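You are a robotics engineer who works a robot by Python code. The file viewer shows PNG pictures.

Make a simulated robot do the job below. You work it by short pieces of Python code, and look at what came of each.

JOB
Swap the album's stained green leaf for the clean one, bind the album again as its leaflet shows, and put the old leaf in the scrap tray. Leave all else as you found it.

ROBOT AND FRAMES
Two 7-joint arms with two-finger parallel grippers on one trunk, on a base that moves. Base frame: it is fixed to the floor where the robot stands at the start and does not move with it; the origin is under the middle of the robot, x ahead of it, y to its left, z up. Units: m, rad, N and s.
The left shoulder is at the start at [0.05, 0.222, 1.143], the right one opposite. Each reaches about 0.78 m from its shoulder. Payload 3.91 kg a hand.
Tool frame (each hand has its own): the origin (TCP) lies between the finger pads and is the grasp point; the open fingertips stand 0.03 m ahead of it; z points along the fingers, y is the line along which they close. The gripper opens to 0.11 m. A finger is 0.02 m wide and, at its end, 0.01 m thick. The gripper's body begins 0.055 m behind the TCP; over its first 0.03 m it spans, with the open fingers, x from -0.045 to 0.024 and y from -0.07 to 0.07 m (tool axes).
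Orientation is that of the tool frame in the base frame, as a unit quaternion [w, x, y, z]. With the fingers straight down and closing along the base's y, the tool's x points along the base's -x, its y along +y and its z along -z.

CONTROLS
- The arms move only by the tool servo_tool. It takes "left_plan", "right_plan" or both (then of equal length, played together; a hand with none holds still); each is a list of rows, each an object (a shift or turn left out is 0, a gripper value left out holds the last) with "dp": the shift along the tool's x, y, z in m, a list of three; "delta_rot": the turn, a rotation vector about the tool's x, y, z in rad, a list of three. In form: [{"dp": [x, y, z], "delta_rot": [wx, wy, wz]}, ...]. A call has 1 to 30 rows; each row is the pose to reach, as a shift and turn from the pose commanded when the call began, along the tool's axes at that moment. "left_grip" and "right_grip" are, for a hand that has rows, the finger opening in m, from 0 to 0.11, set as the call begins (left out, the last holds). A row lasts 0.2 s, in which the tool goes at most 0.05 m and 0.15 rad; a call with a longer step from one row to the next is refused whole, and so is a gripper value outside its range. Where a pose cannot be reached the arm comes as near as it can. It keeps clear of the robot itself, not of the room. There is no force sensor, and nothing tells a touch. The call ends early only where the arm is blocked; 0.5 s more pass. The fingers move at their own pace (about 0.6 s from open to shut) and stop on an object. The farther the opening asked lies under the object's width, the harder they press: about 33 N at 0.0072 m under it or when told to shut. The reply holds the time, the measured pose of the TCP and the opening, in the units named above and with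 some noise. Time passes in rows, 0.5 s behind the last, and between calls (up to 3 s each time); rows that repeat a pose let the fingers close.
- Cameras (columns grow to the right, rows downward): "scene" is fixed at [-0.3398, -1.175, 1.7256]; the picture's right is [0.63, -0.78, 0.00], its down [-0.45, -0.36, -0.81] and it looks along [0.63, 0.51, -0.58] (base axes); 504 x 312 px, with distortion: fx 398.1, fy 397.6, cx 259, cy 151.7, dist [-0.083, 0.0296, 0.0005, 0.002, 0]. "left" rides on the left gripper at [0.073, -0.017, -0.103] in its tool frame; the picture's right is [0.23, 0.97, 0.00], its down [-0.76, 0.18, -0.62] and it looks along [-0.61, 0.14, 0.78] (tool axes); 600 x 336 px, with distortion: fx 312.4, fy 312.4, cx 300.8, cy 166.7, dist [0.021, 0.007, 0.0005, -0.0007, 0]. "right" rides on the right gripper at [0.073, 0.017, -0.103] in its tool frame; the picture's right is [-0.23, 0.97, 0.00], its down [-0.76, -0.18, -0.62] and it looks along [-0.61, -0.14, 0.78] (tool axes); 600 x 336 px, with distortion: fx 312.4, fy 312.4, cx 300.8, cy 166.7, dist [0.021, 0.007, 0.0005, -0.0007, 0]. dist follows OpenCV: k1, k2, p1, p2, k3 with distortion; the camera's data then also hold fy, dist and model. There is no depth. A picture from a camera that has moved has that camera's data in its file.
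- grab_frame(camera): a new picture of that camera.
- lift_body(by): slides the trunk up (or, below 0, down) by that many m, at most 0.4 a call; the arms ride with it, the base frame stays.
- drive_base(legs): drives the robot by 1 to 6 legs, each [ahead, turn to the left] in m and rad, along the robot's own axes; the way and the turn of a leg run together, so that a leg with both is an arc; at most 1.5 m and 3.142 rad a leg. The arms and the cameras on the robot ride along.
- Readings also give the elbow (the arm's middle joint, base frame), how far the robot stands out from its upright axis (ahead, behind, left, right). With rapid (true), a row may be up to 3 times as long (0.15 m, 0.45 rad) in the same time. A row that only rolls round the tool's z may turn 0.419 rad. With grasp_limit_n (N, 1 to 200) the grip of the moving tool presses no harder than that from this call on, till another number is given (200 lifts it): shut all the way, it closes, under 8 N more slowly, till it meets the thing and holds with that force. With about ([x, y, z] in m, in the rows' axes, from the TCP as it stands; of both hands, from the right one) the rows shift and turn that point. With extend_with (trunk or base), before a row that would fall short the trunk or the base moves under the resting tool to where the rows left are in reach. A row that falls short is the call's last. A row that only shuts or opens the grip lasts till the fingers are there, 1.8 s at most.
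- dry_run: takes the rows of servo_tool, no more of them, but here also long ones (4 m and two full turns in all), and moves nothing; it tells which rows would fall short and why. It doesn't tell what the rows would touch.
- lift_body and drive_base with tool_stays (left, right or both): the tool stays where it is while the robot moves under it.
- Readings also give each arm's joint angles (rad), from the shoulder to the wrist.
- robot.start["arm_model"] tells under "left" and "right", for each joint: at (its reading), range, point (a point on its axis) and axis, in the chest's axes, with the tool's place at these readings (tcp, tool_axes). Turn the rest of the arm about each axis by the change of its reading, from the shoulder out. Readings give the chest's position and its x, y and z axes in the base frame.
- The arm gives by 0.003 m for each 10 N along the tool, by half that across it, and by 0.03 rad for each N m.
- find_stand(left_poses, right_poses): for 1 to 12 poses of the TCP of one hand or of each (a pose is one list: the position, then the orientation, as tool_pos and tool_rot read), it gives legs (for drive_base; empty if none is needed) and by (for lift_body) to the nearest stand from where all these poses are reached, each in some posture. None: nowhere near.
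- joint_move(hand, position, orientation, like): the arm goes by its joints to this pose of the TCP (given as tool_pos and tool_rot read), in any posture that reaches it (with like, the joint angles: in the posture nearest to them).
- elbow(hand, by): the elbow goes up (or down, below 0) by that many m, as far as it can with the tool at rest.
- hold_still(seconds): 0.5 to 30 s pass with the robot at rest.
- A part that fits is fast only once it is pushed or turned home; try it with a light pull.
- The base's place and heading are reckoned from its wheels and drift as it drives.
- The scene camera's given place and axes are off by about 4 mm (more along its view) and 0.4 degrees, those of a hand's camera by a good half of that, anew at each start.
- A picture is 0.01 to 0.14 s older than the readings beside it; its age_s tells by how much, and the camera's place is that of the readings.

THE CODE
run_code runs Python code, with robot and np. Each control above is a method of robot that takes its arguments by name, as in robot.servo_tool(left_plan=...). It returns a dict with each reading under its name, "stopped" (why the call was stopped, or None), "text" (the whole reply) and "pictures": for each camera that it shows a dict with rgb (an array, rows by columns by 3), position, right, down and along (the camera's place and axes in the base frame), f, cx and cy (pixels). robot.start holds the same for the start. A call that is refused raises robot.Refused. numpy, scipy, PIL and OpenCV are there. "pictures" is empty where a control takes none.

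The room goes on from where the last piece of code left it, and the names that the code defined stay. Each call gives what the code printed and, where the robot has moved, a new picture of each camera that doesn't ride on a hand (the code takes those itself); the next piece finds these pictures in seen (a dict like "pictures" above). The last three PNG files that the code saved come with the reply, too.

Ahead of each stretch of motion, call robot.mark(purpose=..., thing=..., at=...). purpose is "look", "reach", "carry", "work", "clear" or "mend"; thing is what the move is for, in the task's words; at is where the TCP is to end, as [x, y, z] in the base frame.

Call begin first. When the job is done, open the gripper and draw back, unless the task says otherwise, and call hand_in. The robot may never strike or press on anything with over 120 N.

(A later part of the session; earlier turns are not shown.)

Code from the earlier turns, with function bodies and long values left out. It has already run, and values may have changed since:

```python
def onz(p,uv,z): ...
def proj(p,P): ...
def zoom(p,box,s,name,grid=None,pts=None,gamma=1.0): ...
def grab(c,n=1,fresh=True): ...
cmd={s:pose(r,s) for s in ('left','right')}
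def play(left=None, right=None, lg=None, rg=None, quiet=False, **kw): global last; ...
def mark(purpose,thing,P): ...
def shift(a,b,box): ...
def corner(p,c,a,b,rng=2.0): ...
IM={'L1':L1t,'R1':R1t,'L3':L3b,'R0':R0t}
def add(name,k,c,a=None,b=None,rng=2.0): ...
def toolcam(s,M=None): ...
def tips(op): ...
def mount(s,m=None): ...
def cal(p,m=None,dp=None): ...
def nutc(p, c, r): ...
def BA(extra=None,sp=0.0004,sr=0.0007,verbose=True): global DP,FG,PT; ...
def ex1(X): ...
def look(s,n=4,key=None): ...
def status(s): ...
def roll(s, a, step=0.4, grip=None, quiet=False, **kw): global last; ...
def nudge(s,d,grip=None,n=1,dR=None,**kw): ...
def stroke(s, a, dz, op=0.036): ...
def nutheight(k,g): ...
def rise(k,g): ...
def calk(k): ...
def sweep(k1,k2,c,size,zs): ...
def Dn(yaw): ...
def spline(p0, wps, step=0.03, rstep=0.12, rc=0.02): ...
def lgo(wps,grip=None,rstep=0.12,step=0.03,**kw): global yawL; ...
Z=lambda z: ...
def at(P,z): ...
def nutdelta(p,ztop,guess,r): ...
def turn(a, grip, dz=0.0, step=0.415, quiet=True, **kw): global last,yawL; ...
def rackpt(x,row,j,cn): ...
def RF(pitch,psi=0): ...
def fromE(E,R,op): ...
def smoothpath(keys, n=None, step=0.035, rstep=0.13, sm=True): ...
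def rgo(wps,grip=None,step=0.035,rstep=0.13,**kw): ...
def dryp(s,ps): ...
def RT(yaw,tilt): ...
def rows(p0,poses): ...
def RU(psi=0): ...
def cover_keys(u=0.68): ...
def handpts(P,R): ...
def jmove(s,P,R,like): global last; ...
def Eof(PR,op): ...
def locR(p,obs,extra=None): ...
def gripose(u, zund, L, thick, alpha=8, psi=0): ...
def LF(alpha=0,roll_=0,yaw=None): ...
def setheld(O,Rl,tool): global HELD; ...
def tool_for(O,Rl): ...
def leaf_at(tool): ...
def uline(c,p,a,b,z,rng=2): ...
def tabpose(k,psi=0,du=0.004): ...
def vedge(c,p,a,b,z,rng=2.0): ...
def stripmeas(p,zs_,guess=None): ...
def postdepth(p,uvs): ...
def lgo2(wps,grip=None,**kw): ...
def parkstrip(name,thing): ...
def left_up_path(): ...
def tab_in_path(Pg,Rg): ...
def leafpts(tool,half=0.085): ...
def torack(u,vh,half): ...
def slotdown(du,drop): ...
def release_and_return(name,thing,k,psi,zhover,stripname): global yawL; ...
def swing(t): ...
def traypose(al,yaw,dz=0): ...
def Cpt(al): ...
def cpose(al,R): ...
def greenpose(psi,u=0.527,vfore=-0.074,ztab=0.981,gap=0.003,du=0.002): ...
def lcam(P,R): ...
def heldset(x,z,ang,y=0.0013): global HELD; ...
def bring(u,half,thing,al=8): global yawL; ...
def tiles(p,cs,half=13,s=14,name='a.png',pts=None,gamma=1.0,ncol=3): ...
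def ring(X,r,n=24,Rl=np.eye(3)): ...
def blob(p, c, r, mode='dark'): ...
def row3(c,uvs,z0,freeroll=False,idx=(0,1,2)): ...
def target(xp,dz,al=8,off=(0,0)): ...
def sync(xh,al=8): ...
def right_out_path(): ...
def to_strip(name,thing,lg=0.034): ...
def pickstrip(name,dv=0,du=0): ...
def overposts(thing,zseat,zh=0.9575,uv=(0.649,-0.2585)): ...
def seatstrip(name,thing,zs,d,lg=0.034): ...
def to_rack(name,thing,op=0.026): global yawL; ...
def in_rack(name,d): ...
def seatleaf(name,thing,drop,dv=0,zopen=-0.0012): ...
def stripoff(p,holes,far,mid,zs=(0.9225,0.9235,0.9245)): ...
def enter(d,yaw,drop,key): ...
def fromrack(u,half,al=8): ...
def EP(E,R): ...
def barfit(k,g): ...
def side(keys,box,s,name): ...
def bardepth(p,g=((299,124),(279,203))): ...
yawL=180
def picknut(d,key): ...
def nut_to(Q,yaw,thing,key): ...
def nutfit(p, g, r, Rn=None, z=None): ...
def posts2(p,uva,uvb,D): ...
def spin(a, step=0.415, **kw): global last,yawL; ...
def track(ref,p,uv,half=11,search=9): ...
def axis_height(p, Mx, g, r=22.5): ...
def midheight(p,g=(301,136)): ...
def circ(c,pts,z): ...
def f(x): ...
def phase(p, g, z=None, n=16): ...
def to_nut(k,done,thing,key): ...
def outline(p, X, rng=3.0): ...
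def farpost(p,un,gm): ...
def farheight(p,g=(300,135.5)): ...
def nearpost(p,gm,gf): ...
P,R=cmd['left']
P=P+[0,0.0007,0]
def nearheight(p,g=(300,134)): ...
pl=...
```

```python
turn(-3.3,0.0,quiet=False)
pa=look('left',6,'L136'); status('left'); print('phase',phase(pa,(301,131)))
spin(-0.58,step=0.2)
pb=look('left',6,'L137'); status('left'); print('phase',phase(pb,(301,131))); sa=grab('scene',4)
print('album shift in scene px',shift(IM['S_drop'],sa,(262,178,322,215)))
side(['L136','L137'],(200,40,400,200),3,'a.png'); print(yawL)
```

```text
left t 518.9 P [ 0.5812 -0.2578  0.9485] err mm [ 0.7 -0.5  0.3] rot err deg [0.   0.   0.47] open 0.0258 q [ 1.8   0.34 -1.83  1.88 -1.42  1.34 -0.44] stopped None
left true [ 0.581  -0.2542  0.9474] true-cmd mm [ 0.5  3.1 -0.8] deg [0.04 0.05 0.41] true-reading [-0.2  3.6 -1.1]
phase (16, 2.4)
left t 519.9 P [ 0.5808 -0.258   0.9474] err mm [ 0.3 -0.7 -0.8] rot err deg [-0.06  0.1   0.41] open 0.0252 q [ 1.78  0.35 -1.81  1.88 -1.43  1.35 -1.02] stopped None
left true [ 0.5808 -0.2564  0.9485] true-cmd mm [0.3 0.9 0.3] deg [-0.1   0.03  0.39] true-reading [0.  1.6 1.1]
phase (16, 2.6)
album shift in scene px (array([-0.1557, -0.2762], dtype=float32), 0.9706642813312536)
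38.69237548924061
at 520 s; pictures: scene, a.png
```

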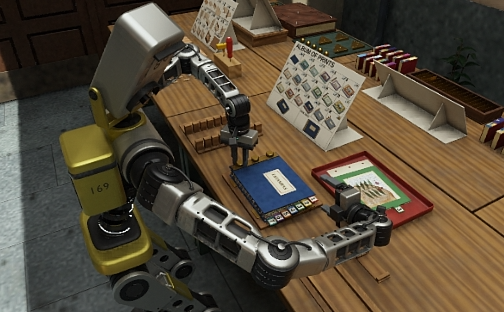

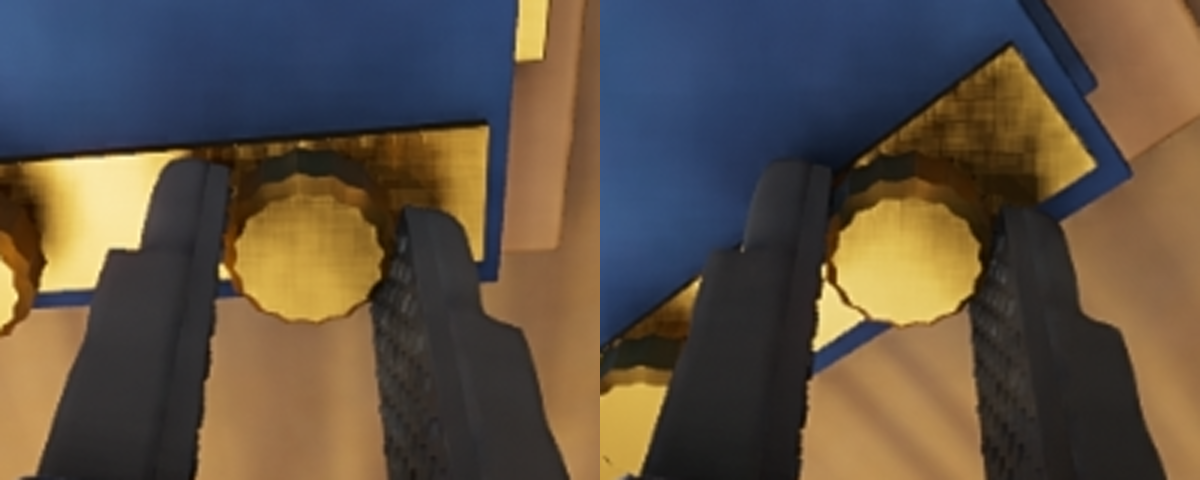

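```python
P,R=cmd['left']; END=np.array([0.61,-0.22,1.10])
mark('clear','album',END)
play(left=[cmd['left']],lg=0.038,quiet=True)
psL=smoothpath([cmd['left'],(at(P,0.985),R,0.018),(END,Dn(90))],step=0.03)
psR=smoothpath([cmd['right'],(np.array([0.66,-0.62,1.06]),RF(18))],step=0.02)
play(left=psL,right=psR); yawL=90
pl=look('left',8,'Lend'); pr=look('right',8,'Rend'); se=grab('scene',8)
zoom(pl,(0,0,600,336),2,'a.png',40); zoom(pr,(0,0,600,336),2,'b.png',40); zoom(se,(170,90,450,300),4,'c.png',None)
s0=robot.start['pictures']['scene']['rgb']; IM['S0']=dict(rgb=s0); IM['Send']=se
for nm,box in [('tray',(400,195,440,240)),('rack',(192,132,235,156)),('leaflet',(290,50,350,110)),('holder',(352,245,395,285))]:
    print(nm,'shift since the start, px',shift(IM['S0'],se,box))
```

```text
left t 523.0 P [ 0.6101 -0.2216  1.1018] err mm [ 0.1 -1.6  1.8] rot err deg [-0.41 -0.    0.25] open 0.0382 q [ 2.07  0.43 -1.7   1.7  -1.11  1.59 -0.37] stopped None
right t 523.0 P [ 0.6608 -0.6204  1.0604] err mm [ 0.8 -0.4  0.4] rot err deg [-0.2   0.1  -0.02] open 0.0881 q [ 1.21  1.31 -1.18  1.35 -0.42  1.52  0.03] stopped None
tray shift since the start, px (array([0.229 , 0.0377], dtype=float32), 0.9145209395288314)
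rack shift since the start, px (array([ 0.1126, -0.0157], dtype=float32), 0.7209066602908606)
leaflet shift since the start, px (array([ 0.0052, -0.0074], dtype=float32), 0.9994422322881683)
holder shift since the start, px (array([0.0258, 0.0375], dtype=float32), 0.8859068891069518)
at 523 s; pictures: scene, a.png, b.png, c.png
```

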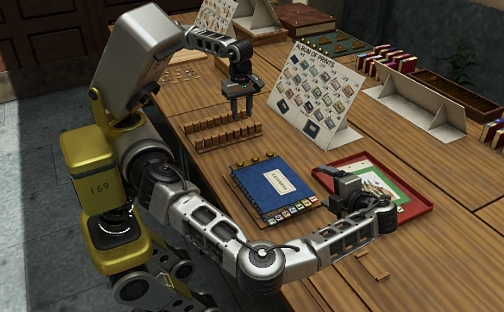

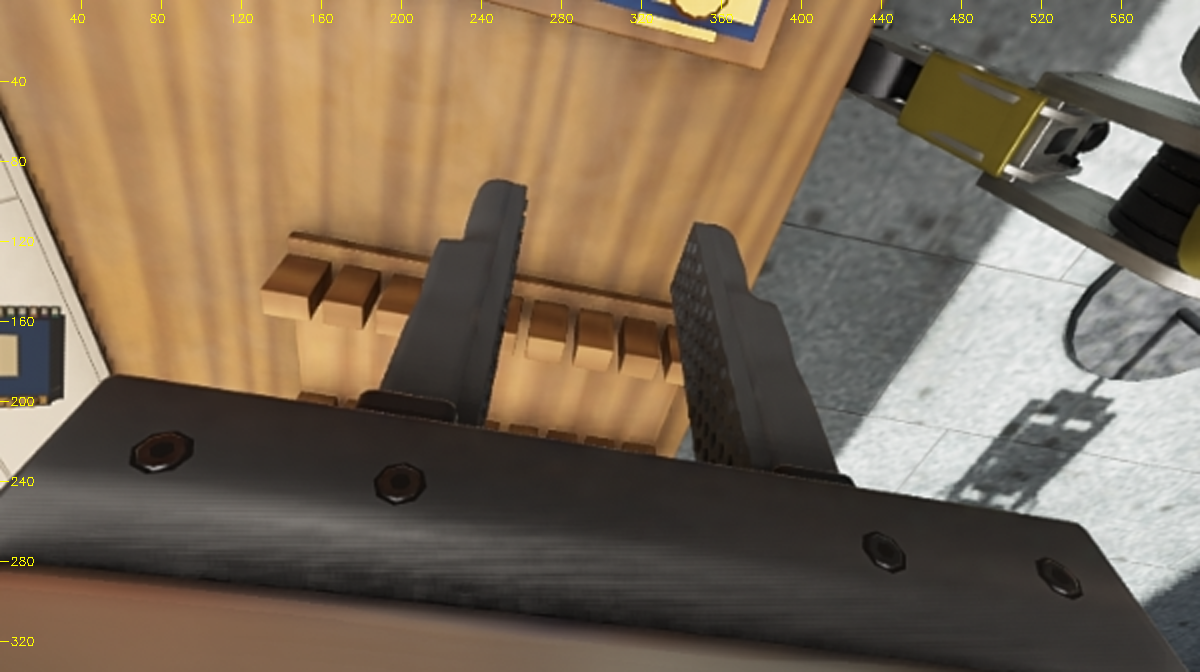

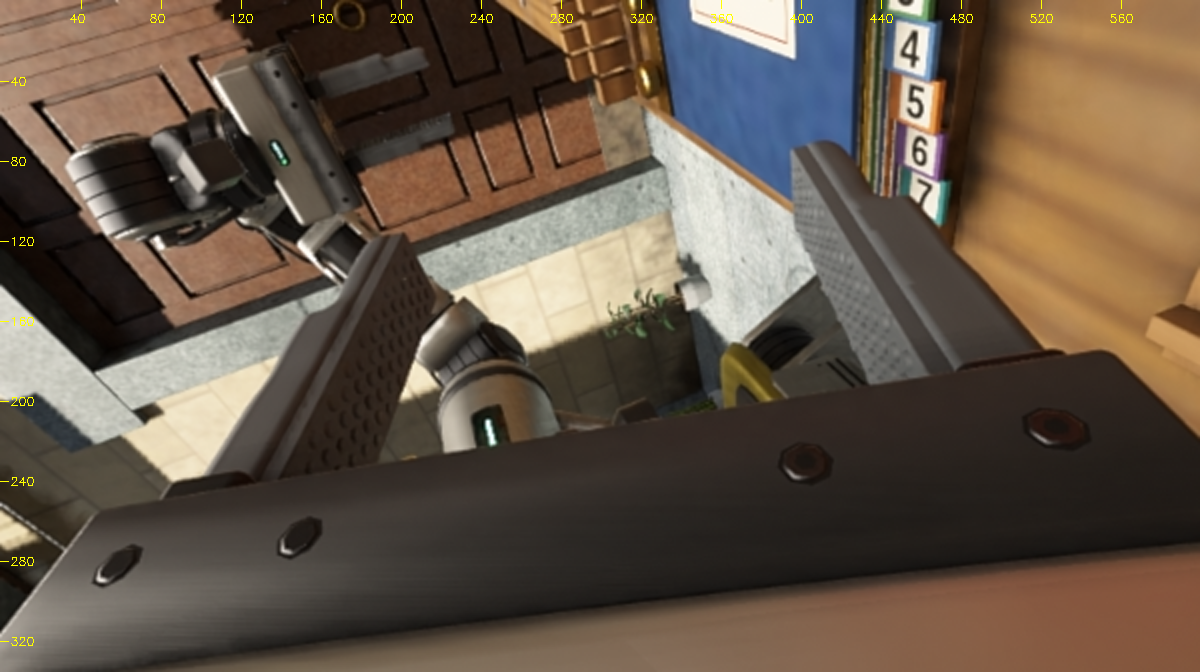

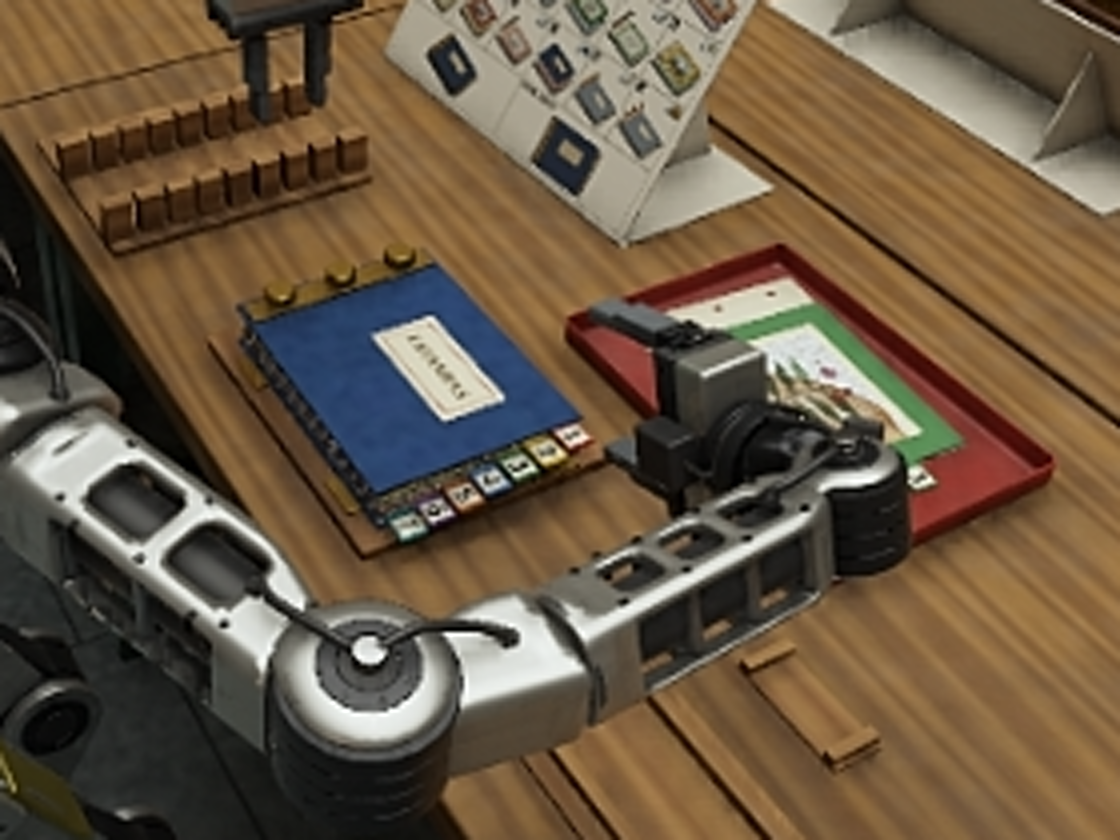

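Request:
hand_in()

```text
Handed in.
```

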